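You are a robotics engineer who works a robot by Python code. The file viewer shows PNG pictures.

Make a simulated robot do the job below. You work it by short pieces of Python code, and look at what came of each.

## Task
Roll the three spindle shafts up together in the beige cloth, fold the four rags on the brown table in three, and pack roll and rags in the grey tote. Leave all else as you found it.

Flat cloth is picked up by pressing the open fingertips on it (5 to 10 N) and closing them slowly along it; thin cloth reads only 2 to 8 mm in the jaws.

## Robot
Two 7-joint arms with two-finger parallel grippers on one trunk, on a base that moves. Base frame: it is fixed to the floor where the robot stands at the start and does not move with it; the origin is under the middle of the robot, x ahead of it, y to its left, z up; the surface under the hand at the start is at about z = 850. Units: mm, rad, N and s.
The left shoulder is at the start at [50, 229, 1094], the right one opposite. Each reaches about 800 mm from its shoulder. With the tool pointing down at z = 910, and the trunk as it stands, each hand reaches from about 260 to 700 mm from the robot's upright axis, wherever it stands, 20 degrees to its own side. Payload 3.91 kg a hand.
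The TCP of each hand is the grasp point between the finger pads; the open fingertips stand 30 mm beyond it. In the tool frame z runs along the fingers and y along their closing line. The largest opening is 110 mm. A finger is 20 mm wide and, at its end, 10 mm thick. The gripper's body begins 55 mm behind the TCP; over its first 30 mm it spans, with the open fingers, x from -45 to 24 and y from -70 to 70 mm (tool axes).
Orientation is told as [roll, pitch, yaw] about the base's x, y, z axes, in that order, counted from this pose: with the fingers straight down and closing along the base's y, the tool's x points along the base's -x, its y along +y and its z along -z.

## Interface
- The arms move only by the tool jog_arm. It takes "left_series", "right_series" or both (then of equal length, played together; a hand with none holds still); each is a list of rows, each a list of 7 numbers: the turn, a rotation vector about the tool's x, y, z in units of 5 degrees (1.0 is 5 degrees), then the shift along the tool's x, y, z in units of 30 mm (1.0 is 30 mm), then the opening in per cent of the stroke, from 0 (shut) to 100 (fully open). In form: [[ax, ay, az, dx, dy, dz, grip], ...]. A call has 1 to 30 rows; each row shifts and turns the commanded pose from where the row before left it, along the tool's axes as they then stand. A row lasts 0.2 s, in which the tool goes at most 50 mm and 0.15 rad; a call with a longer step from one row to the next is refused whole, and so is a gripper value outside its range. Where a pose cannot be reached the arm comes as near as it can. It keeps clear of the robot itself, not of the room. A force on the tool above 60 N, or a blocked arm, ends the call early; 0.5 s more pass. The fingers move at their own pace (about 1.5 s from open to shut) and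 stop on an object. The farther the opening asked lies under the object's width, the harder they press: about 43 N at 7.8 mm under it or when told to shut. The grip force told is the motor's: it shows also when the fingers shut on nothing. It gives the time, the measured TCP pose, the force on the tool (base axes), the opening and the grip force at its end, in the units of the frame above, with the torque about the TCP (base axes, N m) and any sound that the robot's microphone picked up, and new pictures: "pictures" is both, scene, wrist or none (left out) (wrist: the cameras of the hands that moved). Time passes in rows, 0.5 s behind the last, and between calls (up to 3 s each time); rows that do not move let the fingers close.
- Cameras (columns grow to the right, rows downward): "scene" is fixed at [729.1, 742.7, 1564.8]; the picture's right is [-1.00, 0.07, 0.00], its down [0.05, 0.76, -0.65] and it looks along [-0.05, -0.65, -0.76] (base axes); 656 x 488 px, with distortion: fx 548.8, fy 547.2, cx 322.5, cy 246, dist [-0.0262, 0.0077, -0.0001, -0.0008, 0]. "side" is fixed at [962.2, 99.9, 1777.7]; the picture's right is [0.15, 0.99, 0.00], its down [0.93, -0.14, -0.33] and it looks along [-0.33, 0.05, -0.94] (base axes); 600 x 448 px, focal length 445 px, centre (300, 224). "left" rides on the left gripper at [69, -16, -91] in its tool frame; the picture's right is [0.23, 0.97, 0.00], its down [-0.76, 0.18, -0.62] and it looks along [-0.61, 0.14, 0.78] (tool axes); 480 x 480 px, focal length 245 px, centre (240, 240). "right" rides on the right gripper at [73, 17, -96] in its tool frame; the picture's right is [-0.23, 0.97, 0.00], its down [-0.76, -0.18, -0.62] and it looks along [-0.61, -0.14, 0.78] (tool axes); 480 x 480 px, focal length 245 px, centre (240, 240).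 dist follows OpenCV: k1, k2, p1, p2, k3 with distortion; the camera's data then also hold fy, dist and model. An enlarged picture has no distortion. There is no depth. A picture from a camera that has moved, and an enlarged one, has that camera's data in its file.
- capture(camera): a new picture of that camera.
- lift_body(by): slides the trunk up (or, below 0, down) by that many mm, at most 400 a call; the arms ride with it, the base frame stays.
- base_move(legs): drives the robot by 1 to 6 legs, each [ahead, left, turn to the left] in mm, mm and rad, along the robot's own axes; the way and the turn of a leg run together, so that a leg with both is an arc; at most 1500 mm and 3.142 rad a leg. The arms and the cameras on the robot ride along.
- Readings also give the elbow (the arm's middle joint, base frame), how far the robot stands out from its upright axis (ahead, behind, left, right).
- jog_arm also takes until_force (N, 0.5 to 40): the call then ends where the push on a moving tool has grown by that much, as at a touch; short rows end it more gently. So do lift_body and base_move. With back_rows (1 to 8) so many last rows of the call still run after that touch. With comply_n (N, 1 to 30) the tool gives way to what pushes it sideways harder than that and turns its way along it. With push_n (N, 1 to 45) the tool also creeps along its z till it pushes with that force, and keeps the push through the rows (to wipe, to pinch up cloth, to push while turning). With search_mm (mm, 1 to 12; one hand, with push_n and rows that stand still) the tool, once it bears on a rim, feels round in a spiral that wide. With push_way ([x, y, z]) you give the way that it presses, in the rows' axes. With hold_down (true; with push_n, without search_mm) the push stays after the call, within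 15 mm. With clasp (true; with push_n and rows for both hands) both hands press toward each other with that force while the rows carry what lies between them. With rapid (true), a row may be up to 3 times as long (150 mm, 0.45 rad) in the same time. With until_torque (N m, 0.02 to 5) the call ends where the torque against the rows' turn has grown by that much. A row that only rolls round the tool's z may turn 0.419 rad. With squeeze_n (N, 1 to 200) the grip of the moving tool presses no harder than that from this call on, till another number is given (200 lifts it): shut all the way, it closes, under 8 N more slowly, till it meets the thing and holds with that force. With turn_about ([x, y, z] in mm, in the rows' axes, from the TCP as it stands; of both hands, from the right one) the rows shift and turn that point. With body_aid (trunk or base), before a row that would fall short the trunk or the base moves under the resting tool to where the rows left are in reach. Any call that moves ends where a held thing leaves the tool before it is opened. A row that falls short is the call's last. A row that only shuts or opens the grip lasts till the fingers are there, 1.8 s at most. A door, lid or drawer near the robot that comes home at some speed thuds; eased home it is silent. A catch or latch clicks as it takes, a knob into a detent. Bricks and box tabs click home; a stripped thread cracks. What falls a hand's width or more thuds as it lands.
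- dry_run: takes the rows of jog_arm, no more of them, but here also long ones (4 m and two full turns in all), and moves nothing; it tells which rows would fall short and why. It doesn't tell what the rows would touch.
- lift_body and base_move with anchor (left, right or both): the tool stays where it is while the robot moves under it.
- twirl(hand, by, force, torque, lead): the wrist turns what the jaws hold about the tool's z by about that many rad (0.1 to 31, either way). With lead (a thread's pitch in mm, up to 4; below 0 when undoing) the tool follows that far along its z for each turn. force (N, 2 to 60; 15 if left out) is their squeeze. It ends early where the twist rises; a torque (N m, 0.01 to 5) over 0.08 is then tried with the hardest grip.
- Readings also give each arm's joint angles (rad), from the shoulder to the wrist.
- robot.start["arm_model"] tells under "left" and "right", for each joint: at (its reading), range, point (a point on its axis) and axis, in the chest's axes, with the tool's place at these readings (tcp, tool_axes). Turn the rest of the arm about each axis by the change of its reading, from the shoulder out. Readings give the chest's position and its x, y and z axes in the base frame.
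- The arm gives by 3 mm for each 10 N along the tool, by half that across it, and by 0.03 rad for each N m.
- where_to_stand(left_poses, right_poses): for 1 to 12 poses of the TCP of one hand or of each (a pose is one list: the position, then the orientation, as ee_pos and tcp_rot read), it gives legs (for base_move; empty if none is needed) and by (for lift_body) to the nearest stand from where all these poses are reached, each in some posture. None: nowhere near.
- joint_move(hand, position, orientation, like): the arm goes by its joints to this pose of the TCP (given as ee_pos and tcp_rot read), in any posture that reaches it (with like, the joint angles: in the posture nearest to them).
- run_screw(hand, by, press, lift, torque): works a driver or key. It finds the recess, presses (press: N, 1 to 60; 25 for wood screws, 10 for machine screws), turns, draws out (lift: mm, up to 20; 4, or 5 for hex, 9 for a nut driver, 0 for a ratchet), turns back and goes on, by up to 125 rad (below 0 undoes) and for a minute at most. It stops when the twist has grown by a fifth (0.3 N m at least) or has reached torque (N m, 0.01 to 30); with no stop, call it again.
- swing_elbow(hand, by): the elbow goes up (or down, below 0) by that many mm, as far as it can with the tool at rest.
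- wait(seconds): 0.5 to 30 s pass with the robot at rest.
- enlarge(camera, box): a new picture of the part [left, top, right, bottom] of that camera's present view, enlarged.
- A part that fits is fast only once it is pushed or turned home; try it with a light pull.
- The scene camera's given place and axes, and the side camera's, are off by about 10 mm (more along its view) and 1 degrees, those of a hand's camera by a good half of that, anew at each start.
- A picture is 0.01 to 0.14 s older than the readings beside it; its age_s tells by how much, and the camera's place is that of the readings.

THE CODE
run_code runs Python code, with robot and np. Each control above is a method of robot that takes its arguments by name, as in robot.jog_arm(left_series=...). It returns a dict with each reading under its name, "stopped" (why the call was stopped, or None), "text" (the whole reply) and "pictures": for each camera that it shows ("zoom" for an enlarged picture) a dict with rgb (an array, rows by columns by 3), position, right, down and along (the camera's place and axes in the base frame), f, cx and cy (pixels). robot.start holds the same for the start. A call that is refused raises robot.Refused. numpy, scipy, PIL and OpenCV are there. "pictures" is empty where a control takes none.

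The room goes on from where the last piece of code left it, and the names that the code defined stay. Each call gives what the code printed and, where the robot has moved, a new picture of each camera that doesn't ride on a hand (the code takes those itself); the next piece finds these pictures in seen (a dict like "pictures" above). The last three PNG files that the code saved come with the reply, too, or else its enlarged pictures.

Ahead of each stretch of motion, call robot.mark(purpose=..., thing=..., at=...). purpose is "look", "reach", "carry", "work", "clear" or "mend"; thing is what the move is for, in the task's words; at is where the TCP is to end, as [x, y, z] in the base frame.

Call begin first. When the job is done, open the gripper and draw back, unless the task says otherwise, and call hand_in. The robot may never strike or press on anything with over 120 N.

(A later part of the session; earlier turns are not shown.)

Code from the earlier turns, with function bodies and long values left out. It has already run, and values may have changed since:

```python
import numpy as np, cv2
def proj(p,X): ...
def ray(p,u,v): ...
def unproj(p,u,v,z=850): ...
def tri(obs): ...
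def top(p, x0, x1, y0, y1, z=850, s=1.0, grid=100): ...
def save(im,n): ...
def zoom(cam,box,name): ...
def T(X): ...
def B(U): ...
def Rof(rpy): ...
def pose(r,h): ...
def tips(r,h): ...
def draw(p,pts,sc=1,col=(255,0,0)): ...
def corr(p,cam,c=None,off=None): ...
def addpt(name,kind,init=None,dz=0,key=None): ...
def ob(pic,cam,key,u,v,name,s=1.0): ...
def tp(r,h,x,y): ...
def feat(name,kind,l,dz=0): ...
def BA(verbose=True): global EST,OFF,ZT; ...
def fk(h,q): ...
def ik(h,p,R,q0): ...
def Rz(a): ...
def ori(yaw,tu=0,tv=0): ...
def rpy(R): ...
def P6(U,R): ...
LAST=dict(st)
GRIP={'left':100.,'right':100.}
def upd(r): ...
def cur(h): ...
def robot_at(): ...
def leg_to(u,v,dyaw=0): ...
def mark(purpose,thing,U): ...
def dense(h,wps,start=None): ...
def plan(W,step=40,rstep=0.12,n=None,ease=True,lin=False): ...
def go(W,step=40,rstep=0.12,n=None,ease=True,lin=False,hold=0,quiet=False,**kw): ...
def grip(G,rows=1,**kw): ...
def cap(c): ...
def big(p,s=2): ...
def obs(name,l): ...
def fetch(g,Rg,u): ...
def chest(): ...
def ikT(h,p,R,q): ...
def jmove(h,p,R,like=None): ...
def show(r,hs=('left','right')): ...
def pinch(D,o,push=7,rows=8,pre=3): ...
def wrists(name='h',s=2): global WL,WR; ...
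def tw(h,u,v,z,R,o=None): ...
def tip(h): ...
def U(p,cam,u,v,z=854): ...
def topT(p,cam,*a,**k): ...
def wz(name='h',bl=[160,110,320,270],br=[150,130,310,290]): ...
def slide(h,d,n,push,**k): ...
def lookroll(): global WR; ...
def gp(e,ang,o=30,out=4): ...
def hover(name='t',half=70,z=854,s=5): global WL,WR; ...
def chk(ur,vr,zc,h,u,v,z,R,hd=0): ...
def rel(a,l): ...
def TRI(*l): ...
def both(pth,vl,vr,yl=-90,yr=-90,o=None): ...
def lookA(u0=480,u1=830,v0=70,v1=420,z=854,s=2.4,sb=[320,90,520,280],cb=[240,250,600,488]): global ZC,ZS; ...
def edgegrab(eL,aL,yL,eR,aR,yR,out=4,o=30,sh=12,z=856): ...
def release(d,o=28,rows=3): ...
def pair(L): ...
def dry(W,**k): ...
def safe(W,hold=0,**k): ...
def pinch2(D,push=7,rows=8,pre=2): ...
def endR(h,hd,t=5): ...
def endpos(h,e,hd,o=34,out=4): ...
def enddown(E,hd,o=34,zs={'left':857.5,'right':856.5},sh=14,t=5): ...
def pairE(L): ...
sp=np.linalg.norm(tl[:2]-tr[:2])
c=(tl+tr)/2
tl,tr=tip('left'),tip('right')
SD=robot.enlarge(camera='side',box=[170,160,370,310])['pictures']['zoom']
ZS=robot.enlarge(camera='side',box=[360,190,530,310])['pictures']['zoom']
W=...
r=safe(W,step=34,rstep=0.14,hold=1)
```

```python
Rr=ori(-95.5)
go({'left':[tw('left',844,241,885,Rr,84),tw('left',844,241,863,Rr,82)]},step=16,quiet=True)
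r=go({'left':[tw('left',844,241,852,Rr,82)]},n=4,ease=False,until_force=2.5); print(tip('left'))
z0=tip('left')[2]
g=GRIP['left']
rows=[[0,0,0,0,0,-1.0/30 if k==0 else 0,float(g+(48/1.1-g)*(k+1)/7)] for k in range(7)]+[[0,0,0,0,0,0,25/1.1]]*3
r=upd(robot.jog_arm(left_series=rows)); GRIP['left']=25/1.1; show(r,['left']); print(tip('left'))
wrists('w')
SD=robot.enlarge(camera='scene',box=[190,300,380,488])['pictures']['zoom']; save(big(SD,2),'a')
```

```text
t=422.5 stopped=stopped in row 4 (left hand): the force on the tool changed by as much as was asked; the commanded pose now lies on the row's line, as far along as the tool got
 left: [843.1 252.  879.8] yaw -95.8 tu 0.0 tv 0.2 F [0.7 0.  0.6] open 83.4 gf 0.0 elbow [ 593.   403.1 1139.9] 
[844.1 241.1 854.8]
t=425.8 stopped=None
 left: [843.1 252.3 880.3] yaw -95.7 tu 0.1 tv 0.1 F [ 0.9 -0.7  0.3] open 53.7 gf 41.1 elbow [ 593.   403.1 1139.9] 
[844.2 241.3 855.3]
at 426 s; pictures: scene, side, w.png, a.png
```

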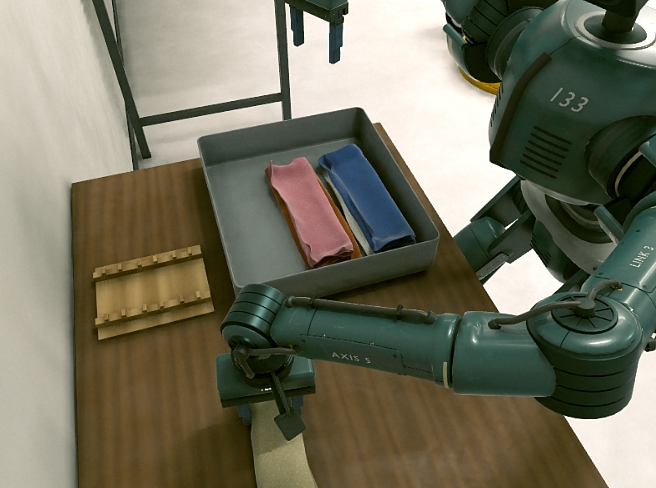

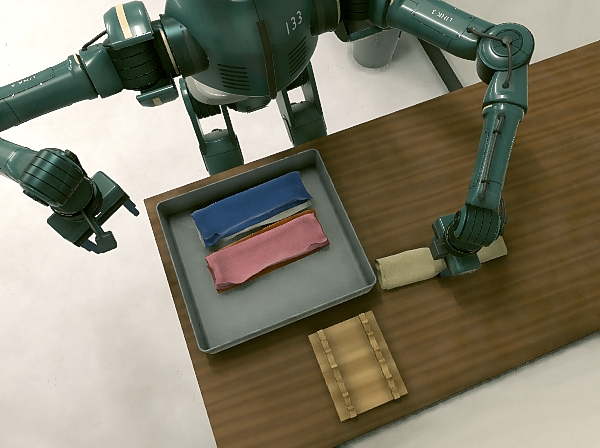

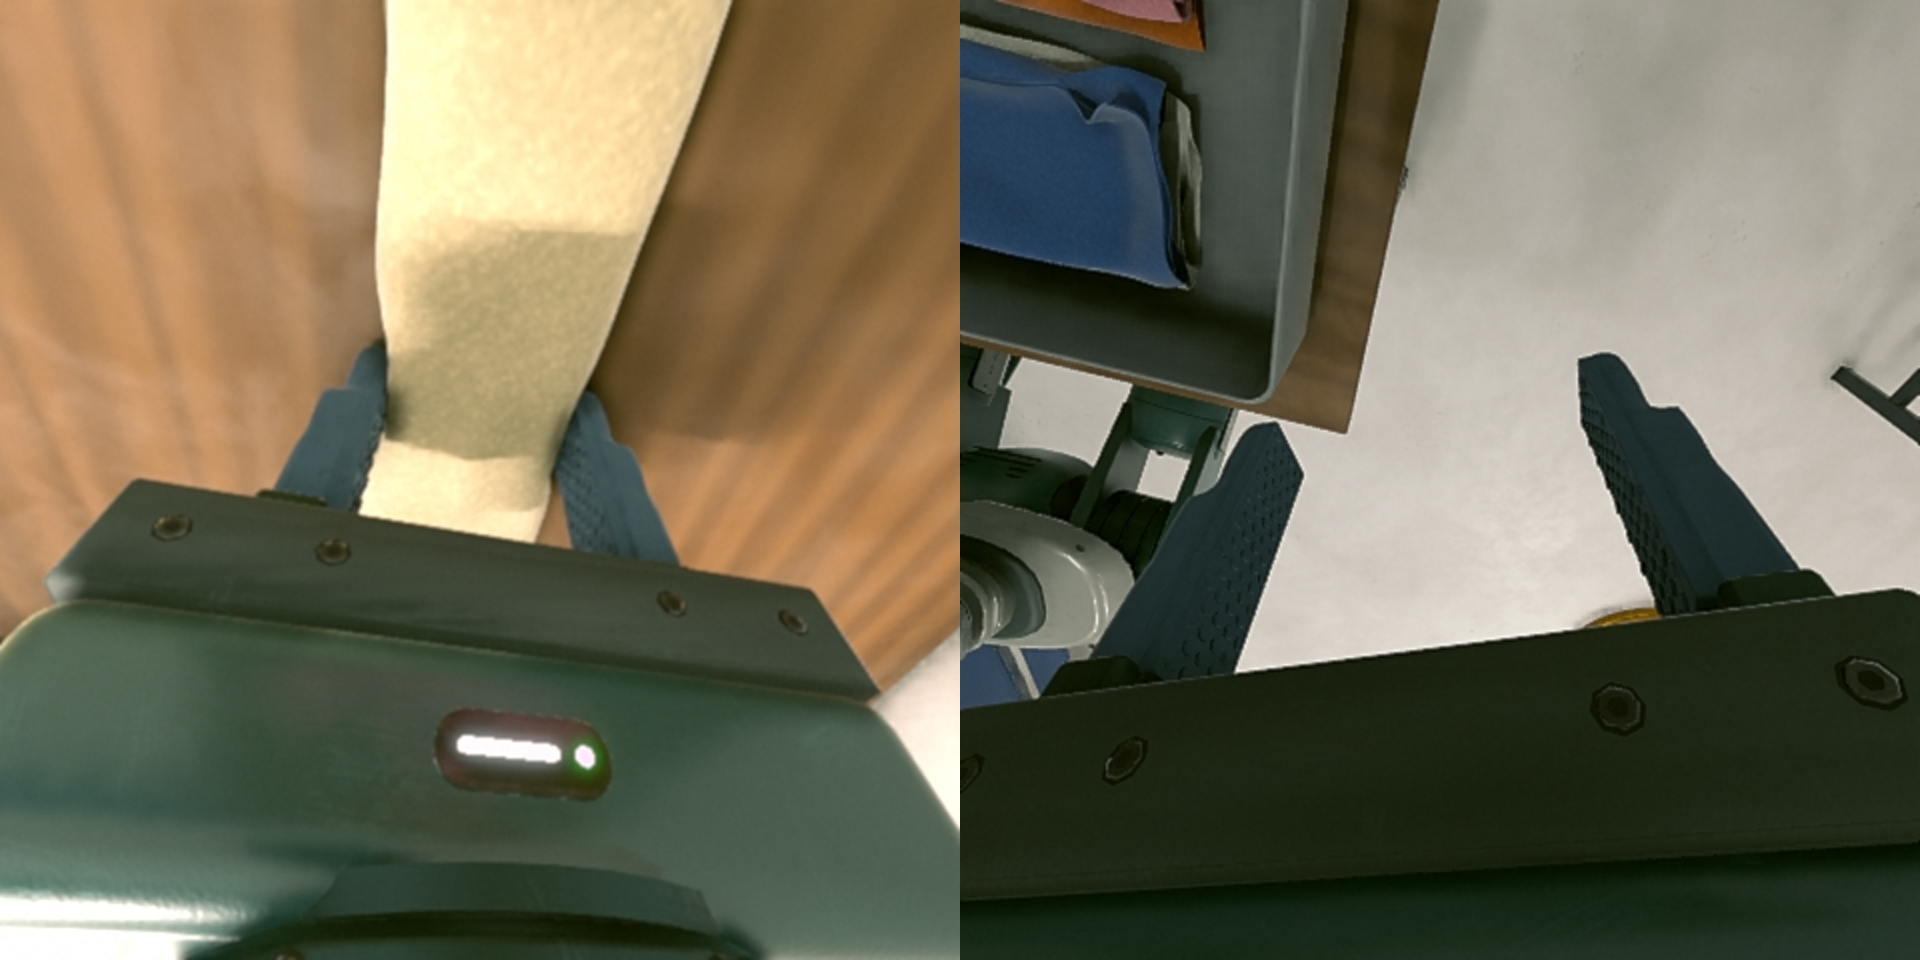

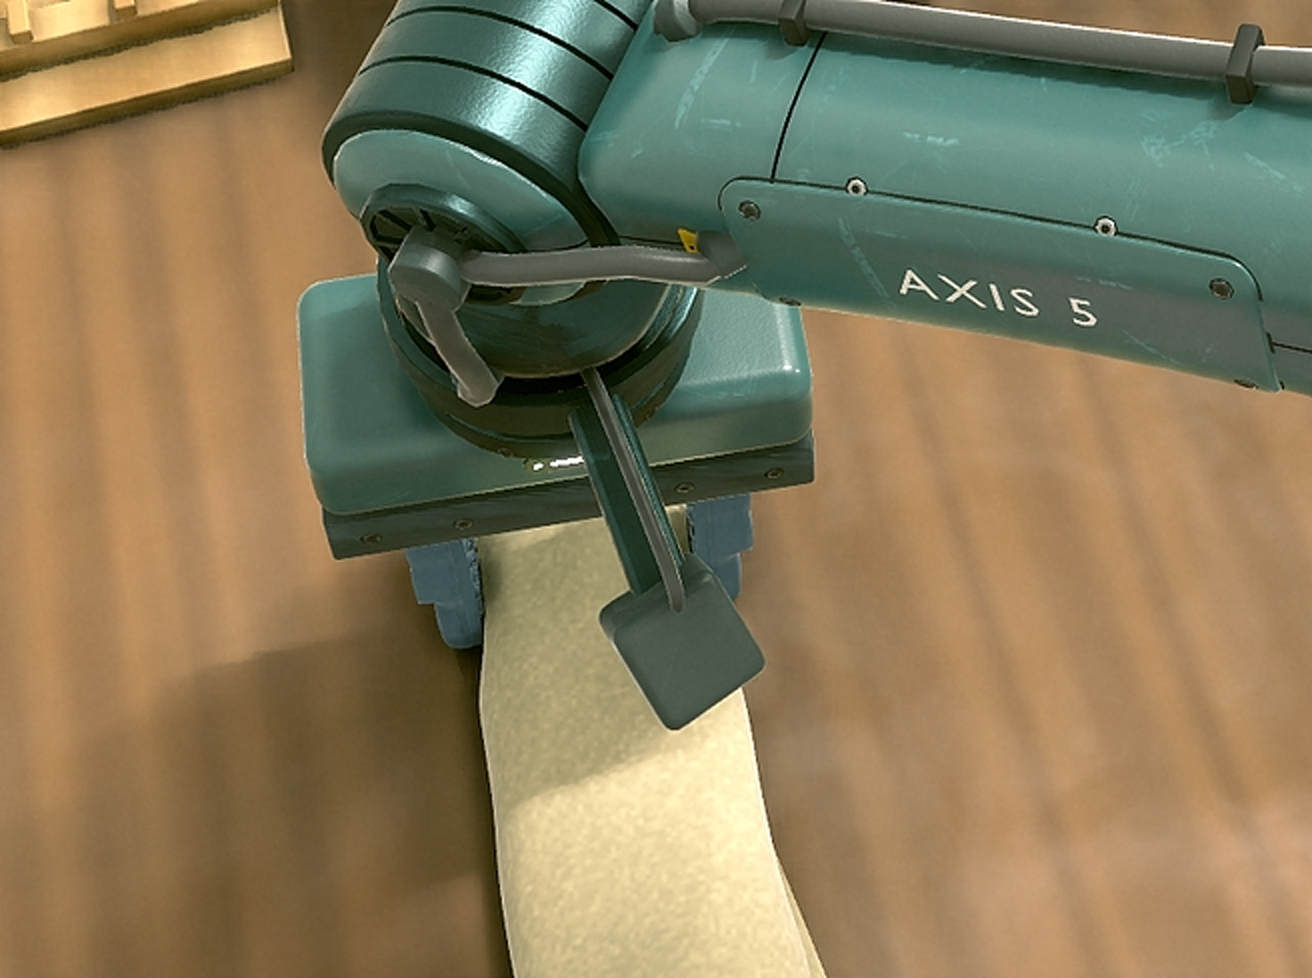

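```python
mark('carry','roll of shafts to the tote',[786,-97,893])
r=go({'left':[tw('left',843,244,882,Rr)]},n=6,hold=2)
print(r['text'][-900:])
wrists('w')
SD=robot.enlarge(camera='side',box=[360,170,540,320])['pictures']['zoom']; save(big(SD,2),'a')
SD=robot.enlarge(camera='scene',box=[190,280,400,488])['pictures']['zoom']; save(big(SD,2),'b')
```

```text
t=427.4 stopped=stopped in row 7 (left hand): the held thing left the tool; the commanded pose is now the measured one
 left: [842.1 255.2 907.5] yaw -95.7 tu 0.2 tv -0.0 F [ 1.5 -0.7 -0.2] open 24.6 gf 0.3 elbow [ 588.   408.4 1150.9] 
.6, -0.3, -0.2]
left_moment: [0.05, 0.08, 0.0]
left_opening: 24.6
left_finger_force: 0.3
left_joint angles: [1.796, 0.581, -1.97, 1.257, 1.838, -1.37, -1.061]
left_elbow: [480.1, 531.0, 1150.9]
right_ee_pos: [661.4, -194.2, 1046.1]
right_tcp_rot: [0.001, 0.0, -2.394]
right_force: [0.7, 0.4, -0.4]
right_moment: [-0.02, 0.1, -0.01]
right_opening: 80.2
right_finger_force: 0.0
right_joint angles: [2.121, 1.44, -1.663, 2.11, -1.267, 1.918, 0.202]
right_elbow: [482.9, -411.0, 1128.1]
left joints allow a turn about the tool's z of: [1.92, -4.189]
trunk travel left (down, up): [-319.0, 184.0]
robot x, y, heading: [259.9, 85.0, 0.232]
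stands out: [620.0, 300.0, 450.0, 600.0]
chest position: [261.8, 85.5, 1098.7]
chest axes: [[0.9737, 0.228, -0.0001], [-0.228, 0.9737, 0.0], [0.0001, 0.0001, 1.0]]
stopped in row 7 (left hand): the held thing left the tool; the commanded pose is now the measured one
at 428 s; pictures: scene, side, w.png, a.png, b.png
```

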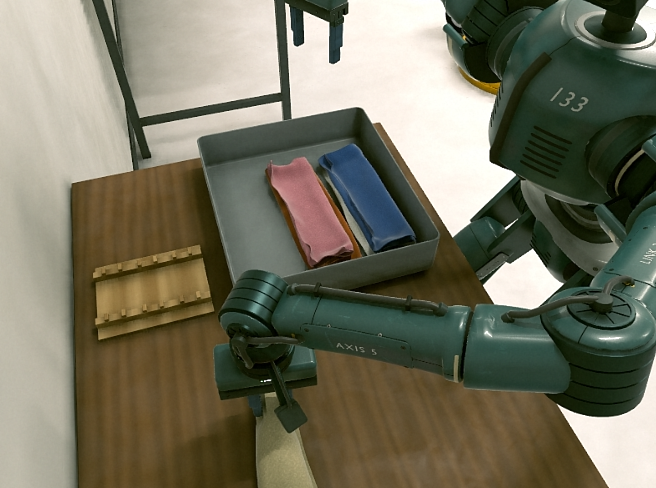

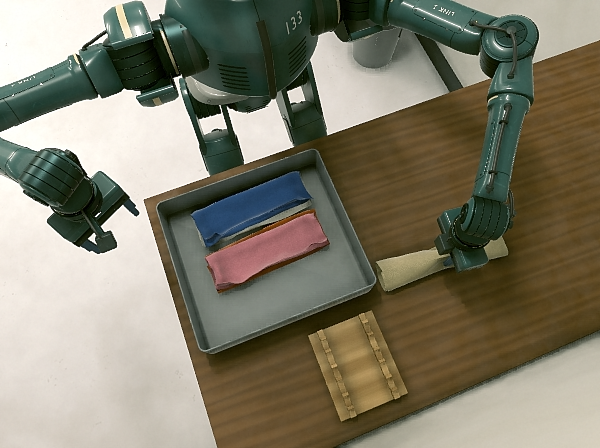

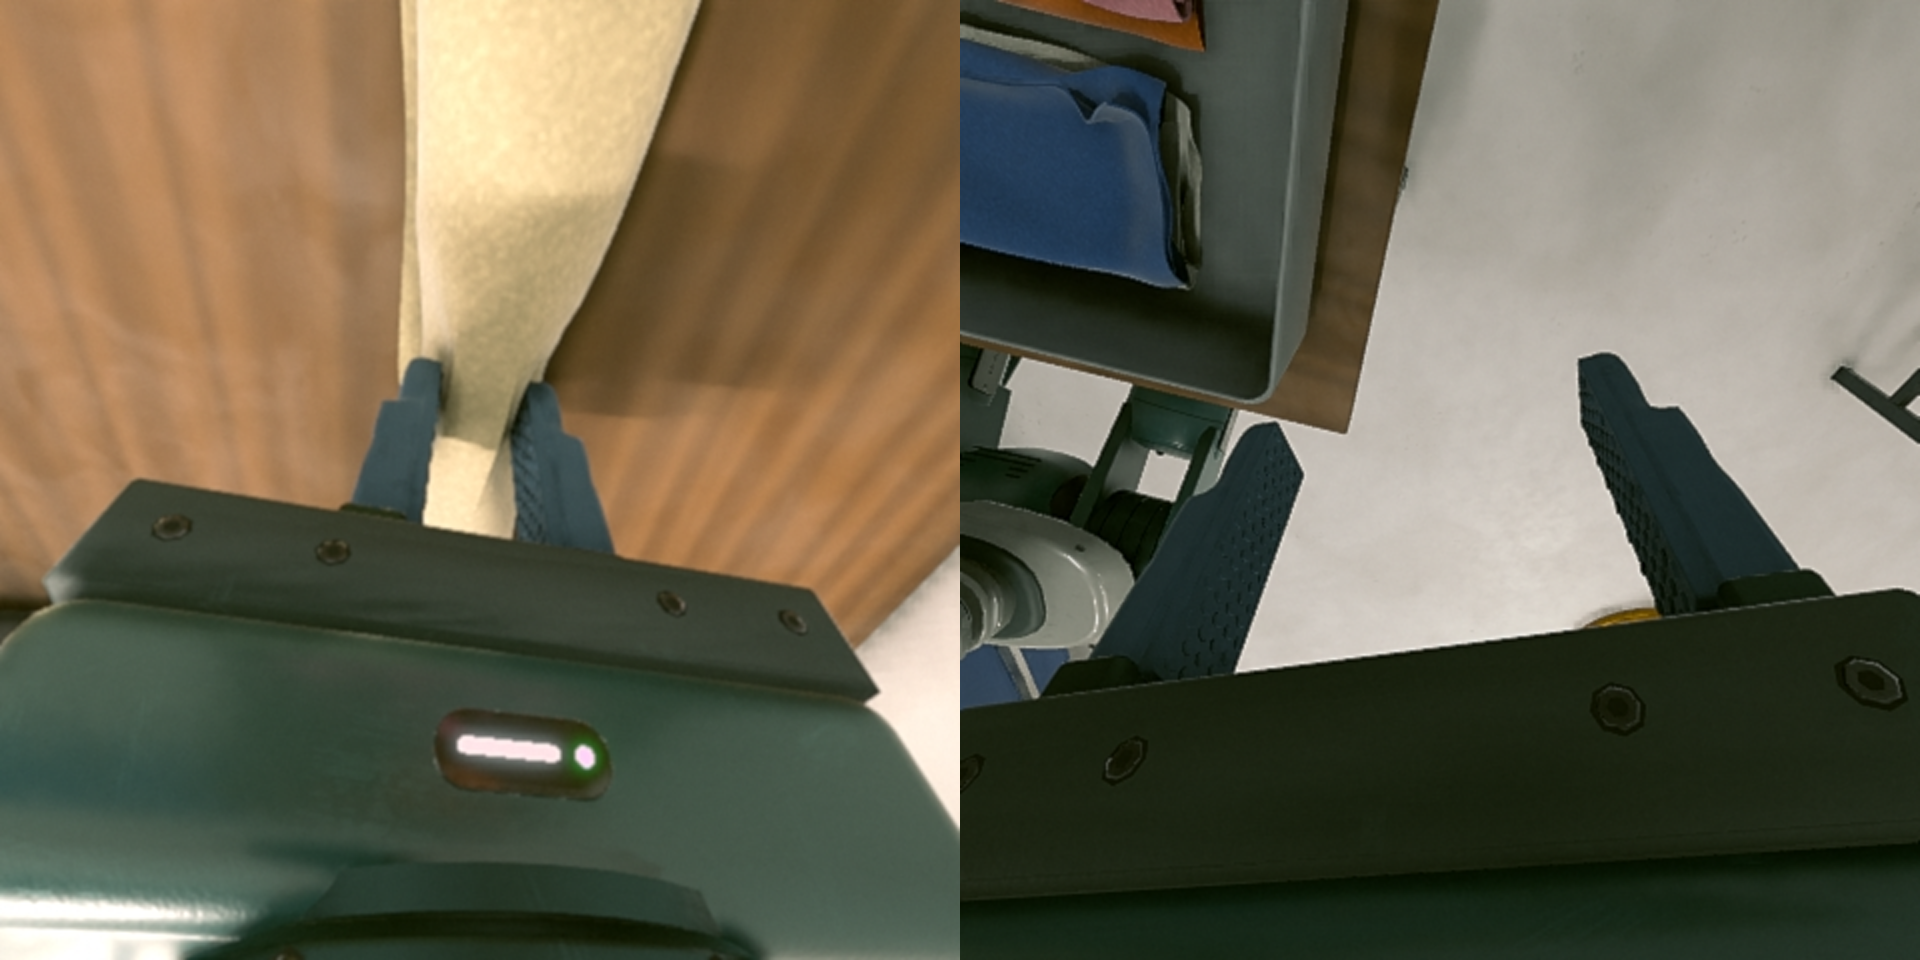

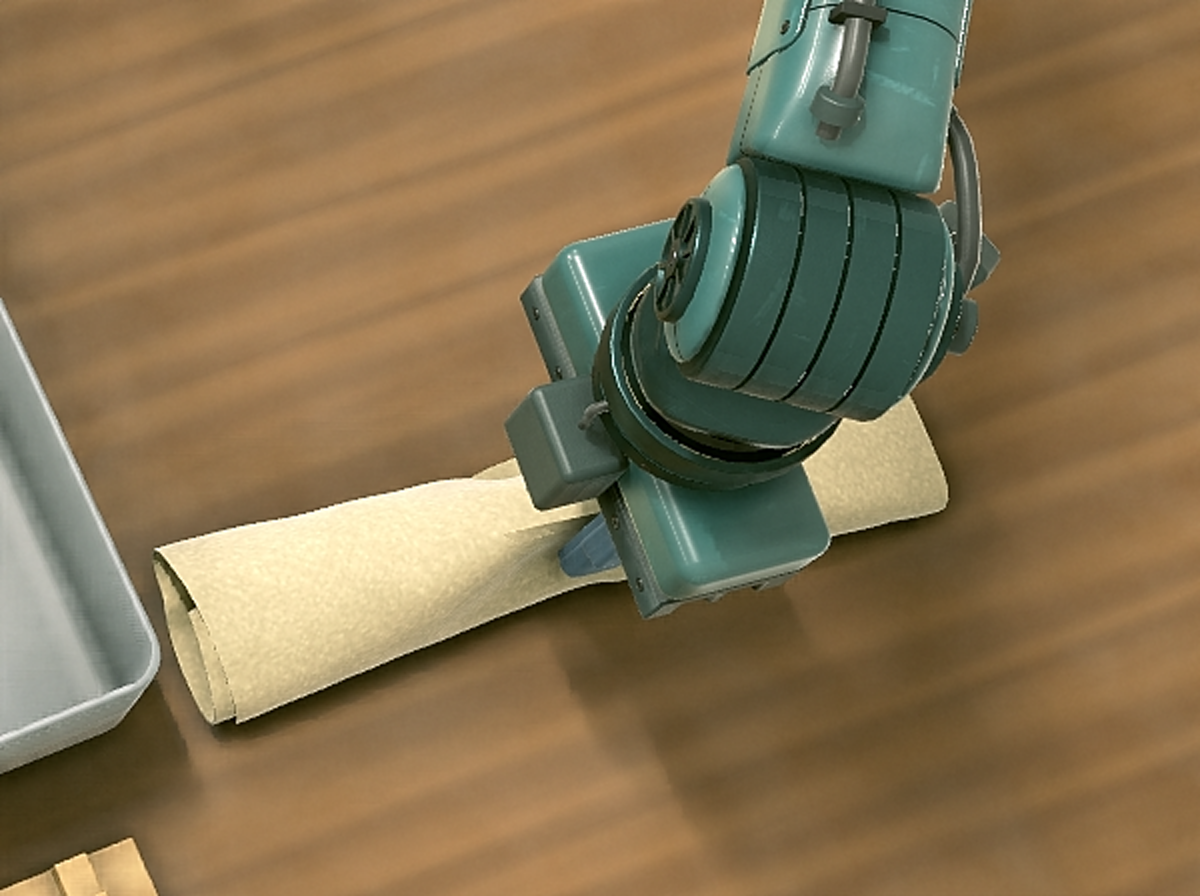

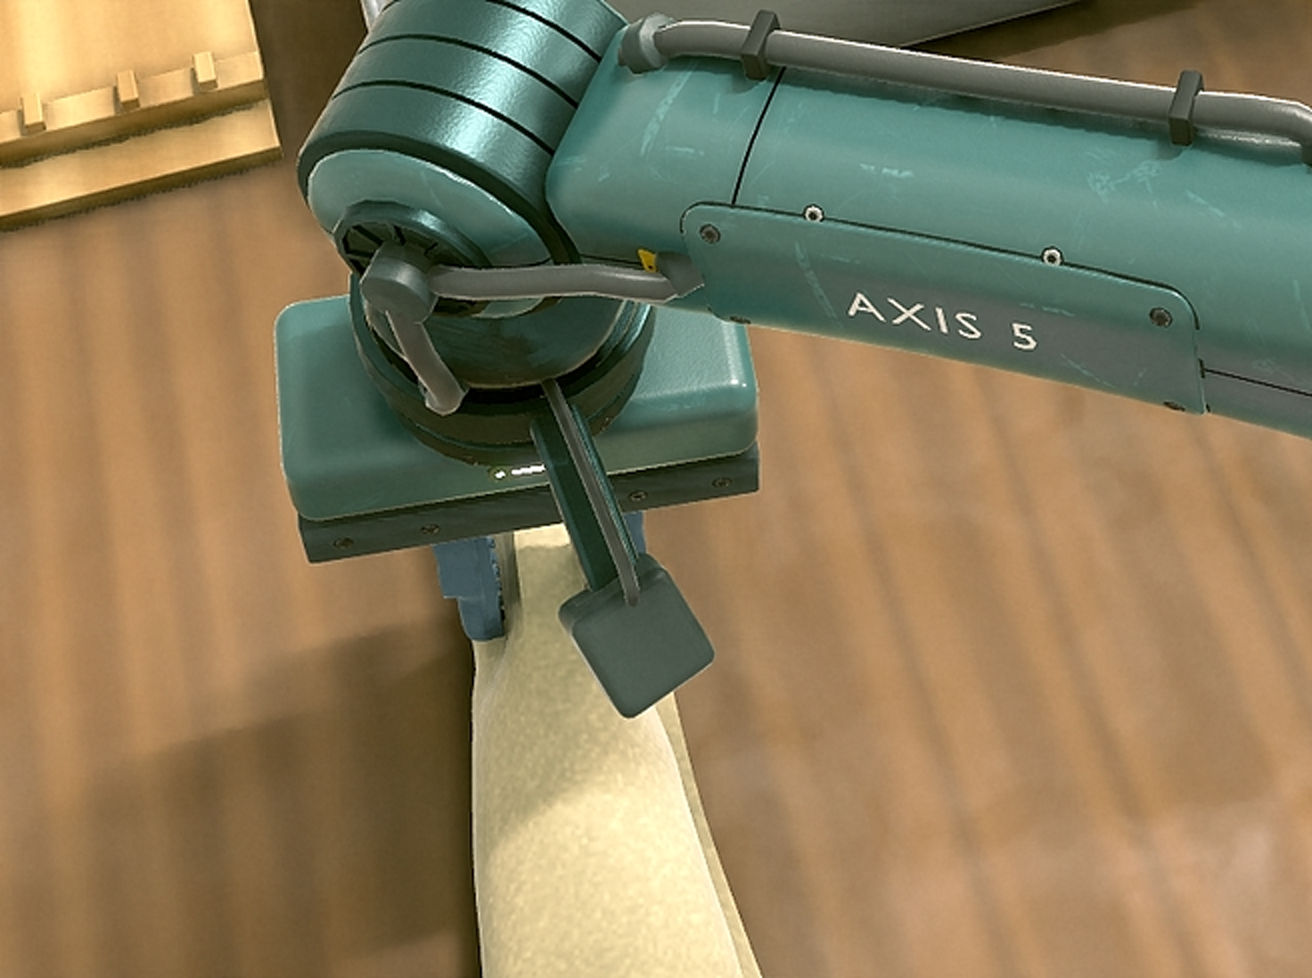

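```python
print(robot_at())
for d in (0,6,12): print(d,chk(272.3,24.1,1098.7,'right',828+d,124+d*.6,854,ori(-95),0.2)[0])
mark('mend','roll of shafts: take it by both cloth ends',[851,362,940])
W={'left':[tw('left',843,244,886,Rr,60),tw('left',845,270,915,Rr,84),tw('left',851,361,915,Rr,88)],
   'right':[tw('right',660,-230,1015,ori(-135),82),tw('right',760,0,1000,ori(-108),86),tw('right',818,118,965,ori(-95.5),88)]}
r=safe(W,step=36,rstep=0.14,hold=1)
hover('h',z=864,half=90,s=4); wrists('w')
SD=robot.enlarge(camera='scene',box=[190,280,400,488])['pictures']['zoom']; save(big(SD,2),'b')
```

```text
(array([272.4,  23.9]), np.float64(0.1926208470351002))
0 0.1
6 5.3
12 11.1
18 rows: every row is in reach
t=431.9 stopped=None
 left: [849.2 372.1 939.6] yaw -95.5 tu 0.0 tv 0.0 F [ 0.8 -0.5  0.2] open 87.8 gf 0.2 elbow [ 559.4  448.8 1154. ]
 right: [818.2 117.7 994.4] yaw -95.6 tu -0.0 tv -0.3 F [ 0.9 -0.1 -0.3] open 86.1 gf 0.1 elbow [ 610.4  -95.7 1154.9] 
left tip [850.2 361.1 914.6]
right tip [818.2 117.6 964.4]
at 432 s; pictures: scene, side, h.png, w.png, b.png
```

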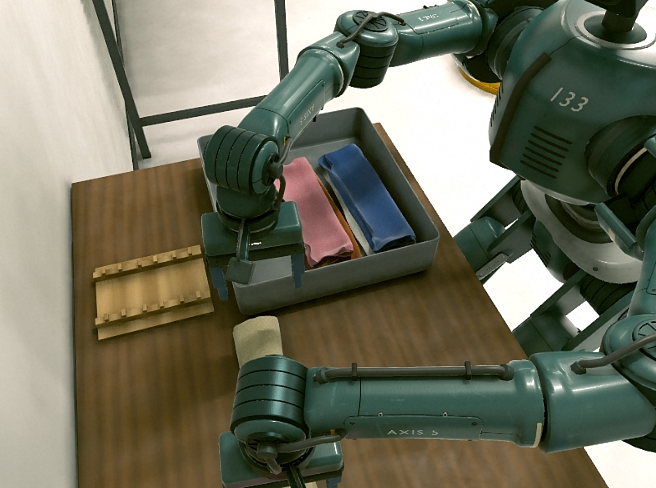

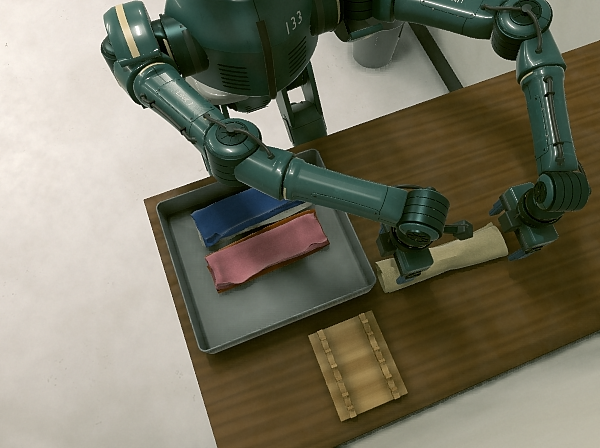

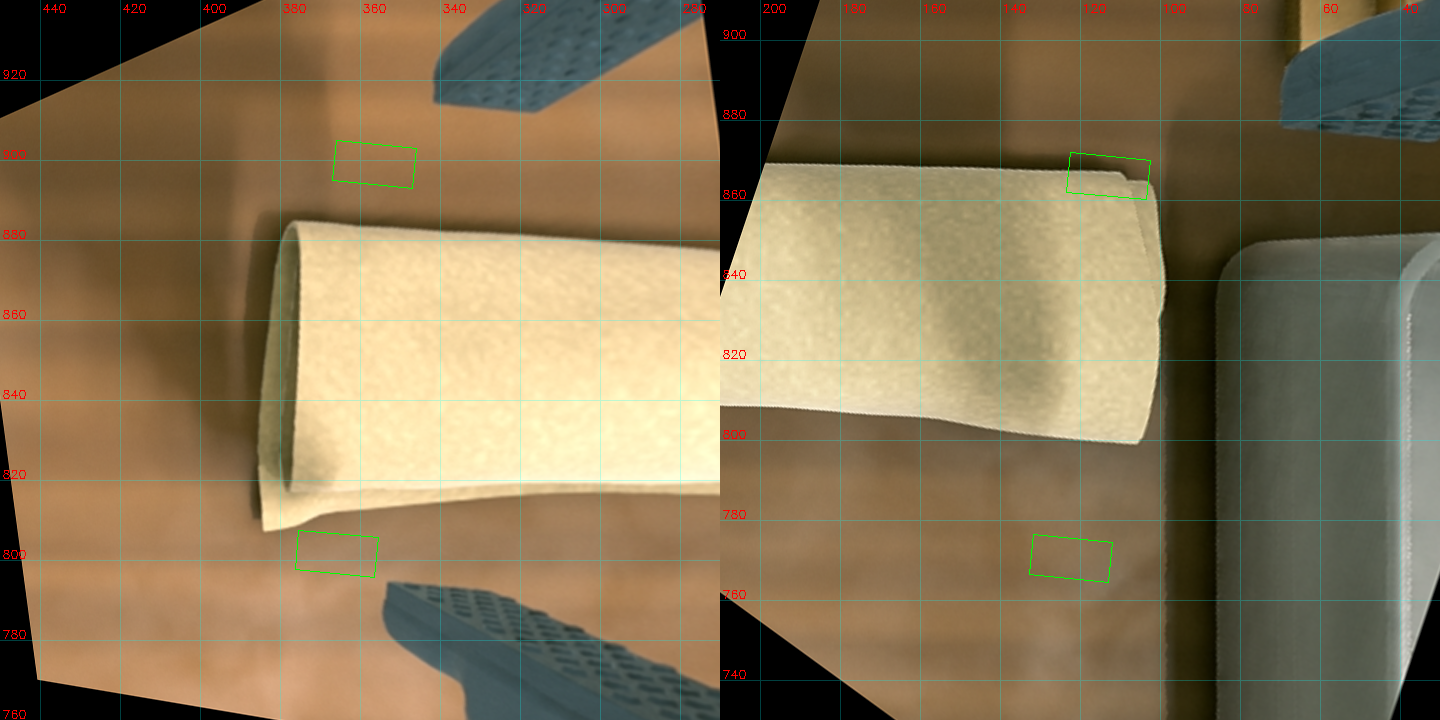

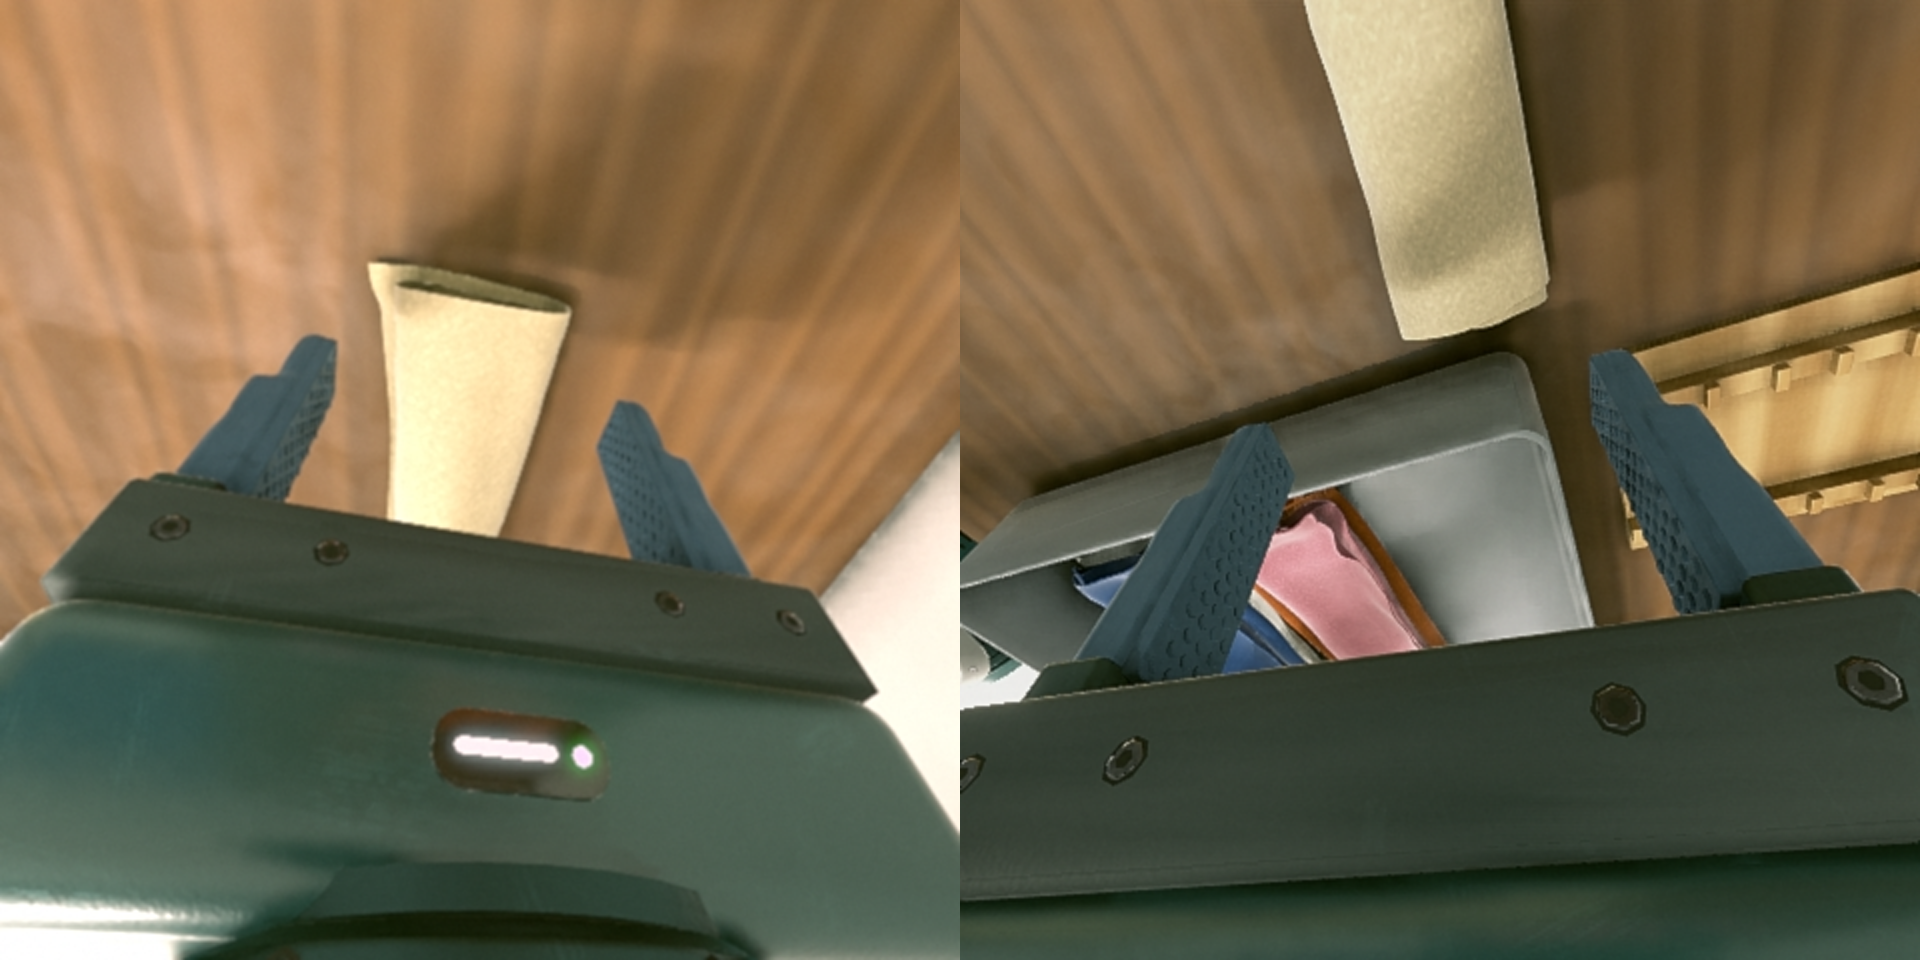

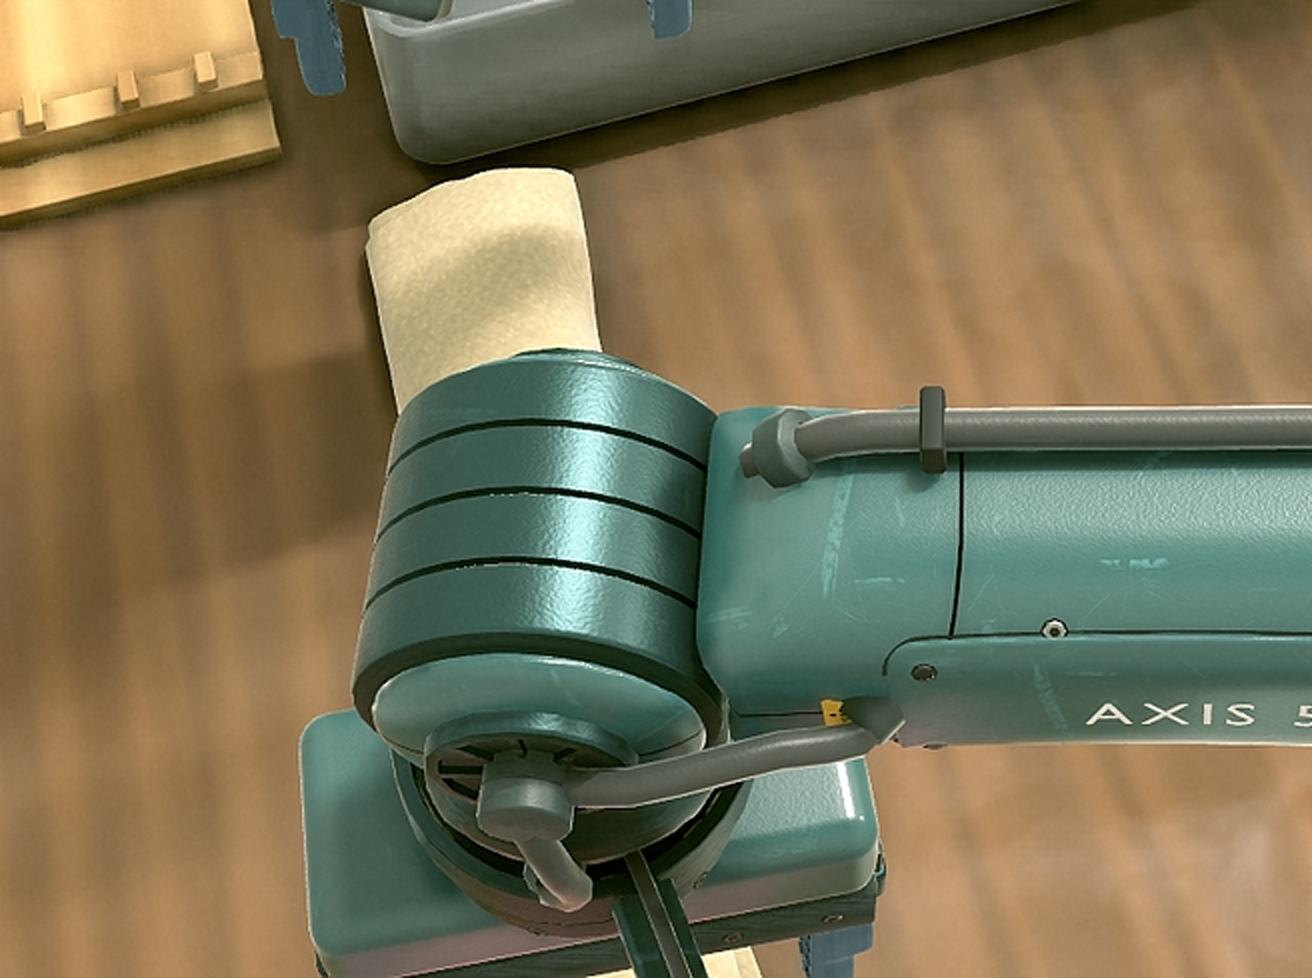

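```python
r=upd(robot.base_move(legs=[leg_to(296,55,0)])); show(r); print(robot_at(),tip('left'),tip('right'))
Rr=ori(-93.5)
W={'left':[tw('left',852,364,900,Rr,88),tw('left',849,360,884,Rr,88)],'right':[tw('right',836,130,925,Rr,88),tw('right',834,126,884,Rr,88)]}
r=safe(W,step=22,hold=1)
hover('h',z=864,half=90,s=4); wrists('w')
```

```text
t=433.1 stopped=None
 left: [875.1 400.8 939.1] yaw -95.8 tu 0.0 tv 0.0 F [ 0.6 -0.  -0.2] open 87.8 gf 0.1 elbow [ 585.4  477.6 1153.1]
 right: [842.8 147.  994.6] yaw -95.8 tu -0.0 tv -0.3 F [ 0.9  0.2 -0.3] open 86.1 gf 0.1 elbow [ 633.4  -66.4 1154.9] 
(array([297.9,  55. ]), np.float64(-0.036562271017229295)) [876.1 389.8 914.1] [842.7 146.9 964.6]
7 rows: every row is in reach
t=435.0 stopped=None
 left: [848.  370.8 909.2] yaw -93.5 tu -0.1 tv 0.2 F [ 0.7 -0.3  0.2] open 87.8 gf 0.0 elbow [ 577.2  490.  1145.9]
 right: [833.2 125.8 913.7] yaw -93.6 tu 0.3 tv 0.1 F [ 0.8  0.5 -0.1] open 86.1 gf 0.0 elbow [ 651.9 -114.9 1121. ] 
left tip [849.  360.  884.2]
right tip [833.4 125.9 883.7]
at 435 s; pictures: scene, side, h.png, w.png
```

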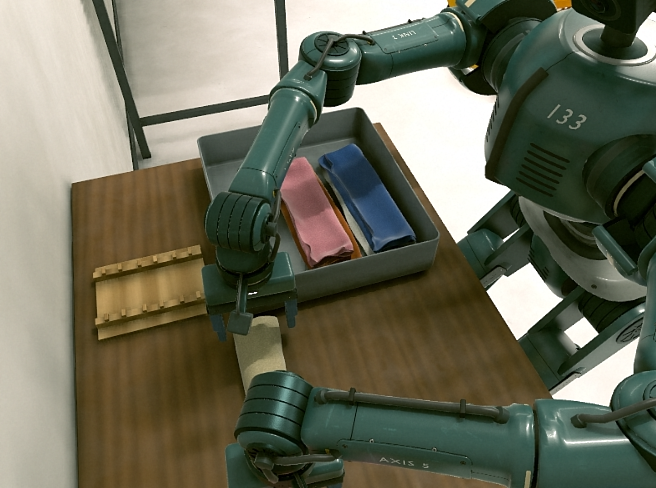

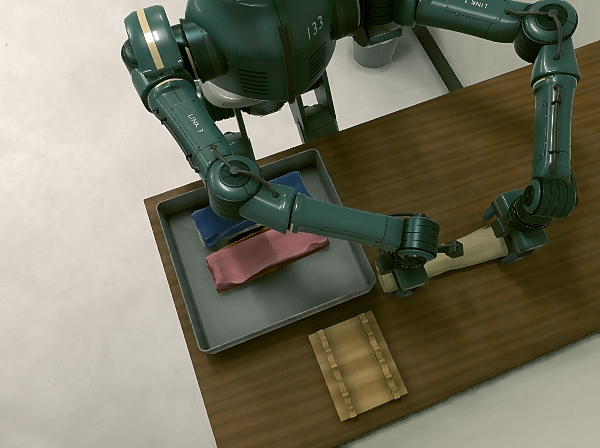

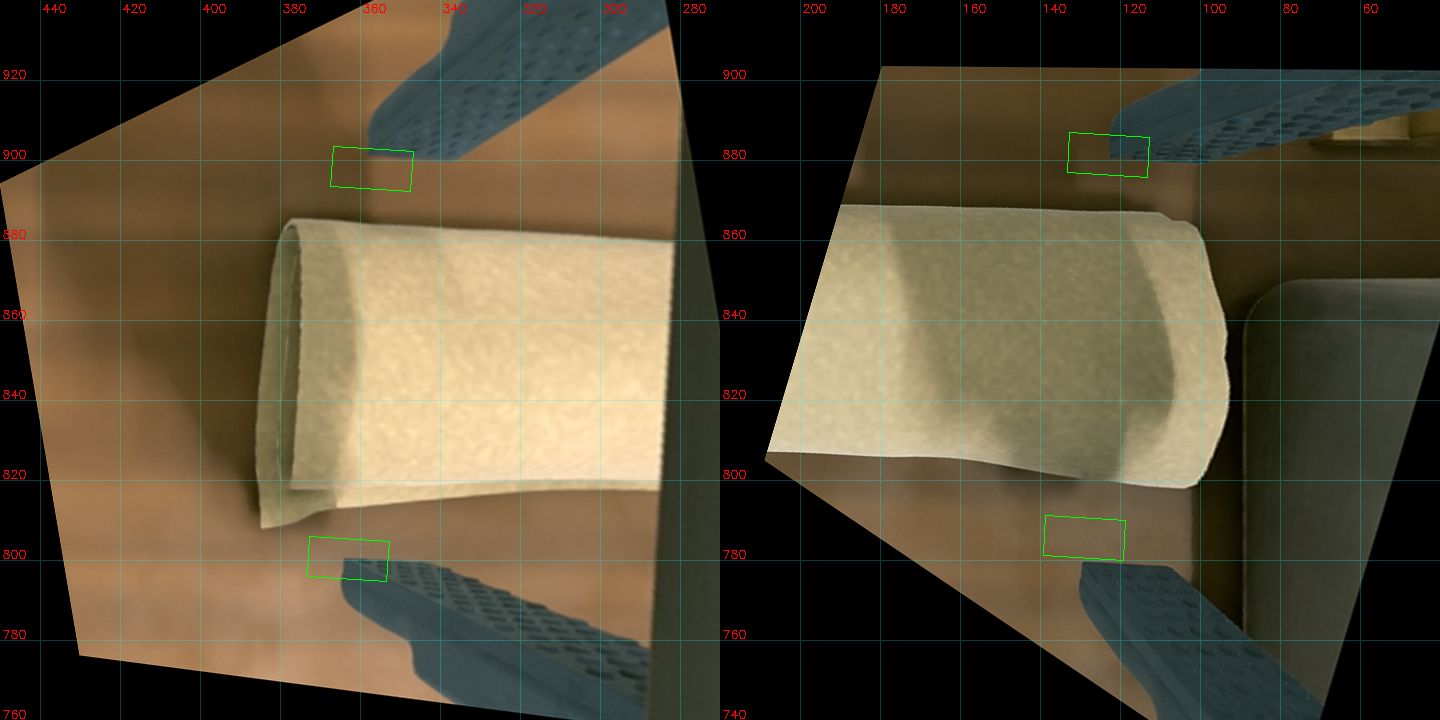

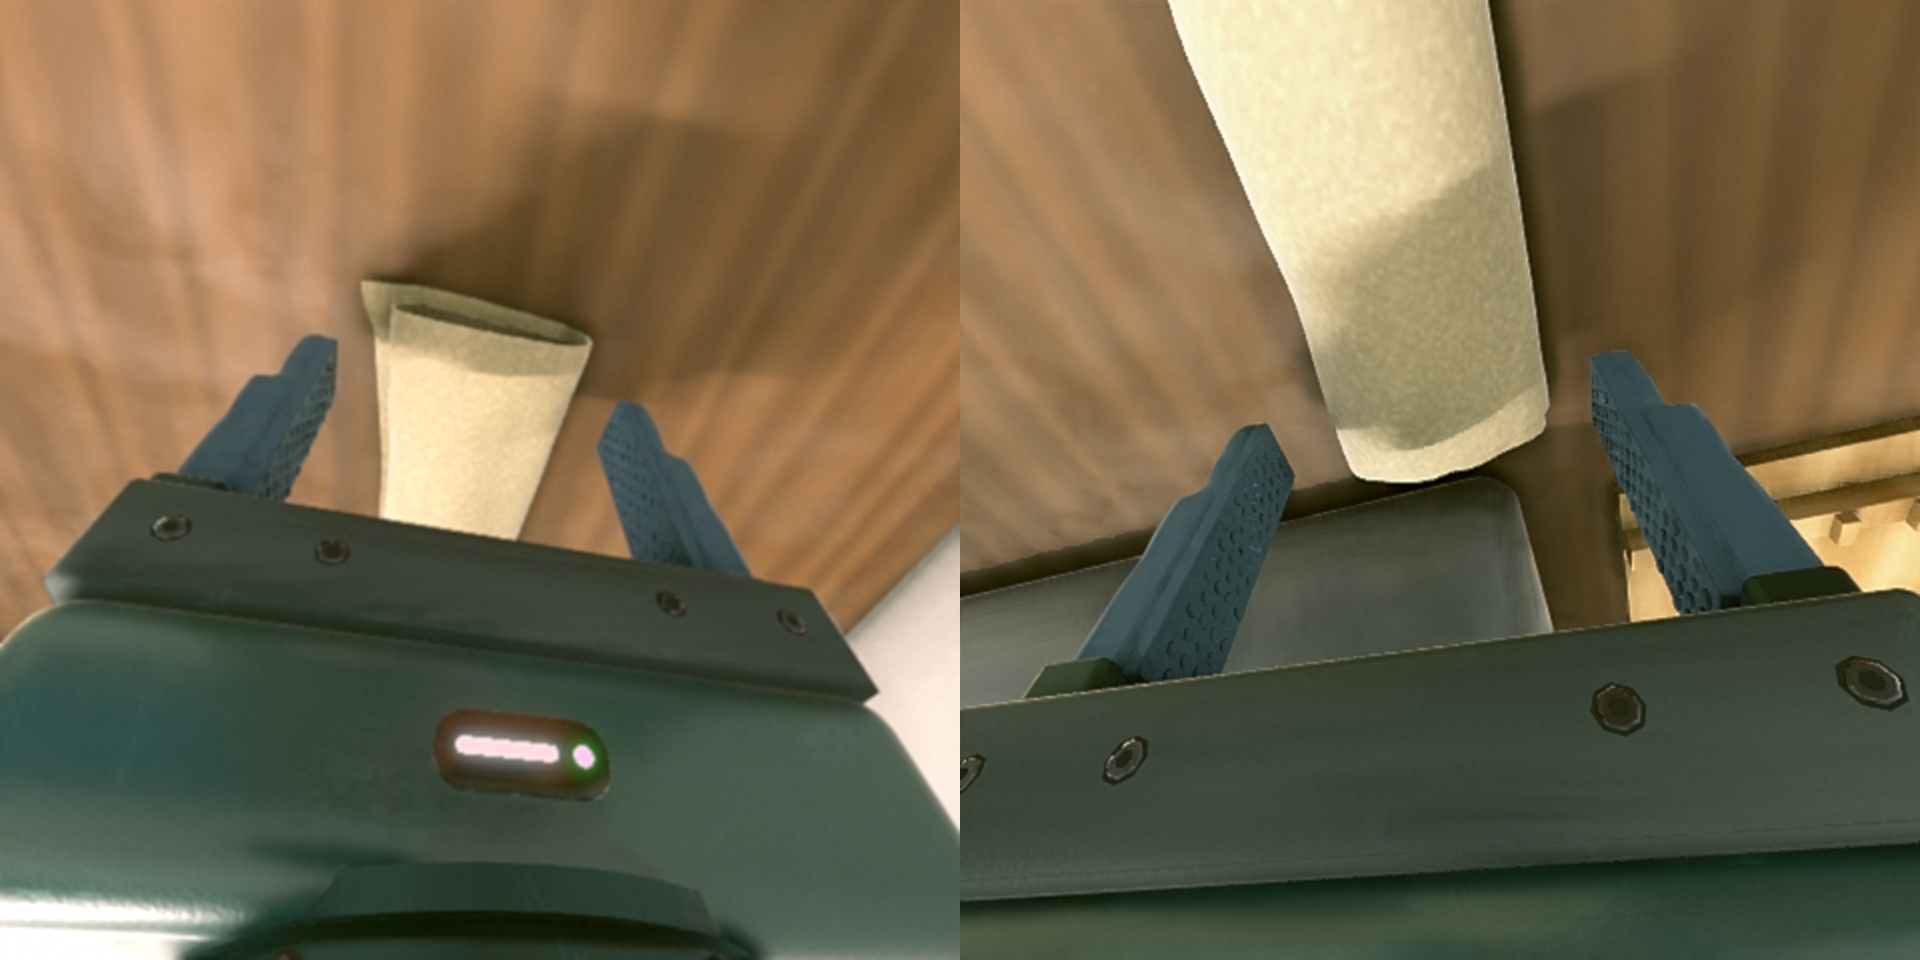

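```python
go({'left':[tw('left',849,360,858,Rr,84)],'right':[tw('right',834,126,856.5,Rr,84)]},step=14,quiet=True)
r=pinch2({'left':[0,-5,0],'right':[0,5,0]},push=5,rows=12,pre=3)
print(tip('left'),tip('right'))
wrists('w')
SD=robot.enlarge(camera='side',box=[360,170,560,320])['pictures']['zoom']; save(big(SD,2),'a')
SD=robot.enlarge(camera='scene',box=[190,280,400,488])['pictures']['zoom']; save(big(SD,2),'b')
```

```text
t=447.4 stopped=None
 left: [847.5 365.4 879. ] yaw -93.7 tu 0.1 tv -0.1 F [-0.7 -0.9  5.5] open 8.1 gf 39.9 elbow [ 580.5  488.1 1134. ]
 right: [833.8 131.  882.7] yaw -93.5 tu -0.4 tv 0.1 F [0.2 0.1 4.5] open 8.4 gf 13.4 elbow [ 650.3 -103.9 1102.9] 
[848.5 354.4 854. ] [833.6 131.1 852.7]
at 447 s; pictures: scene, side, w.png, a.png, b.png
```

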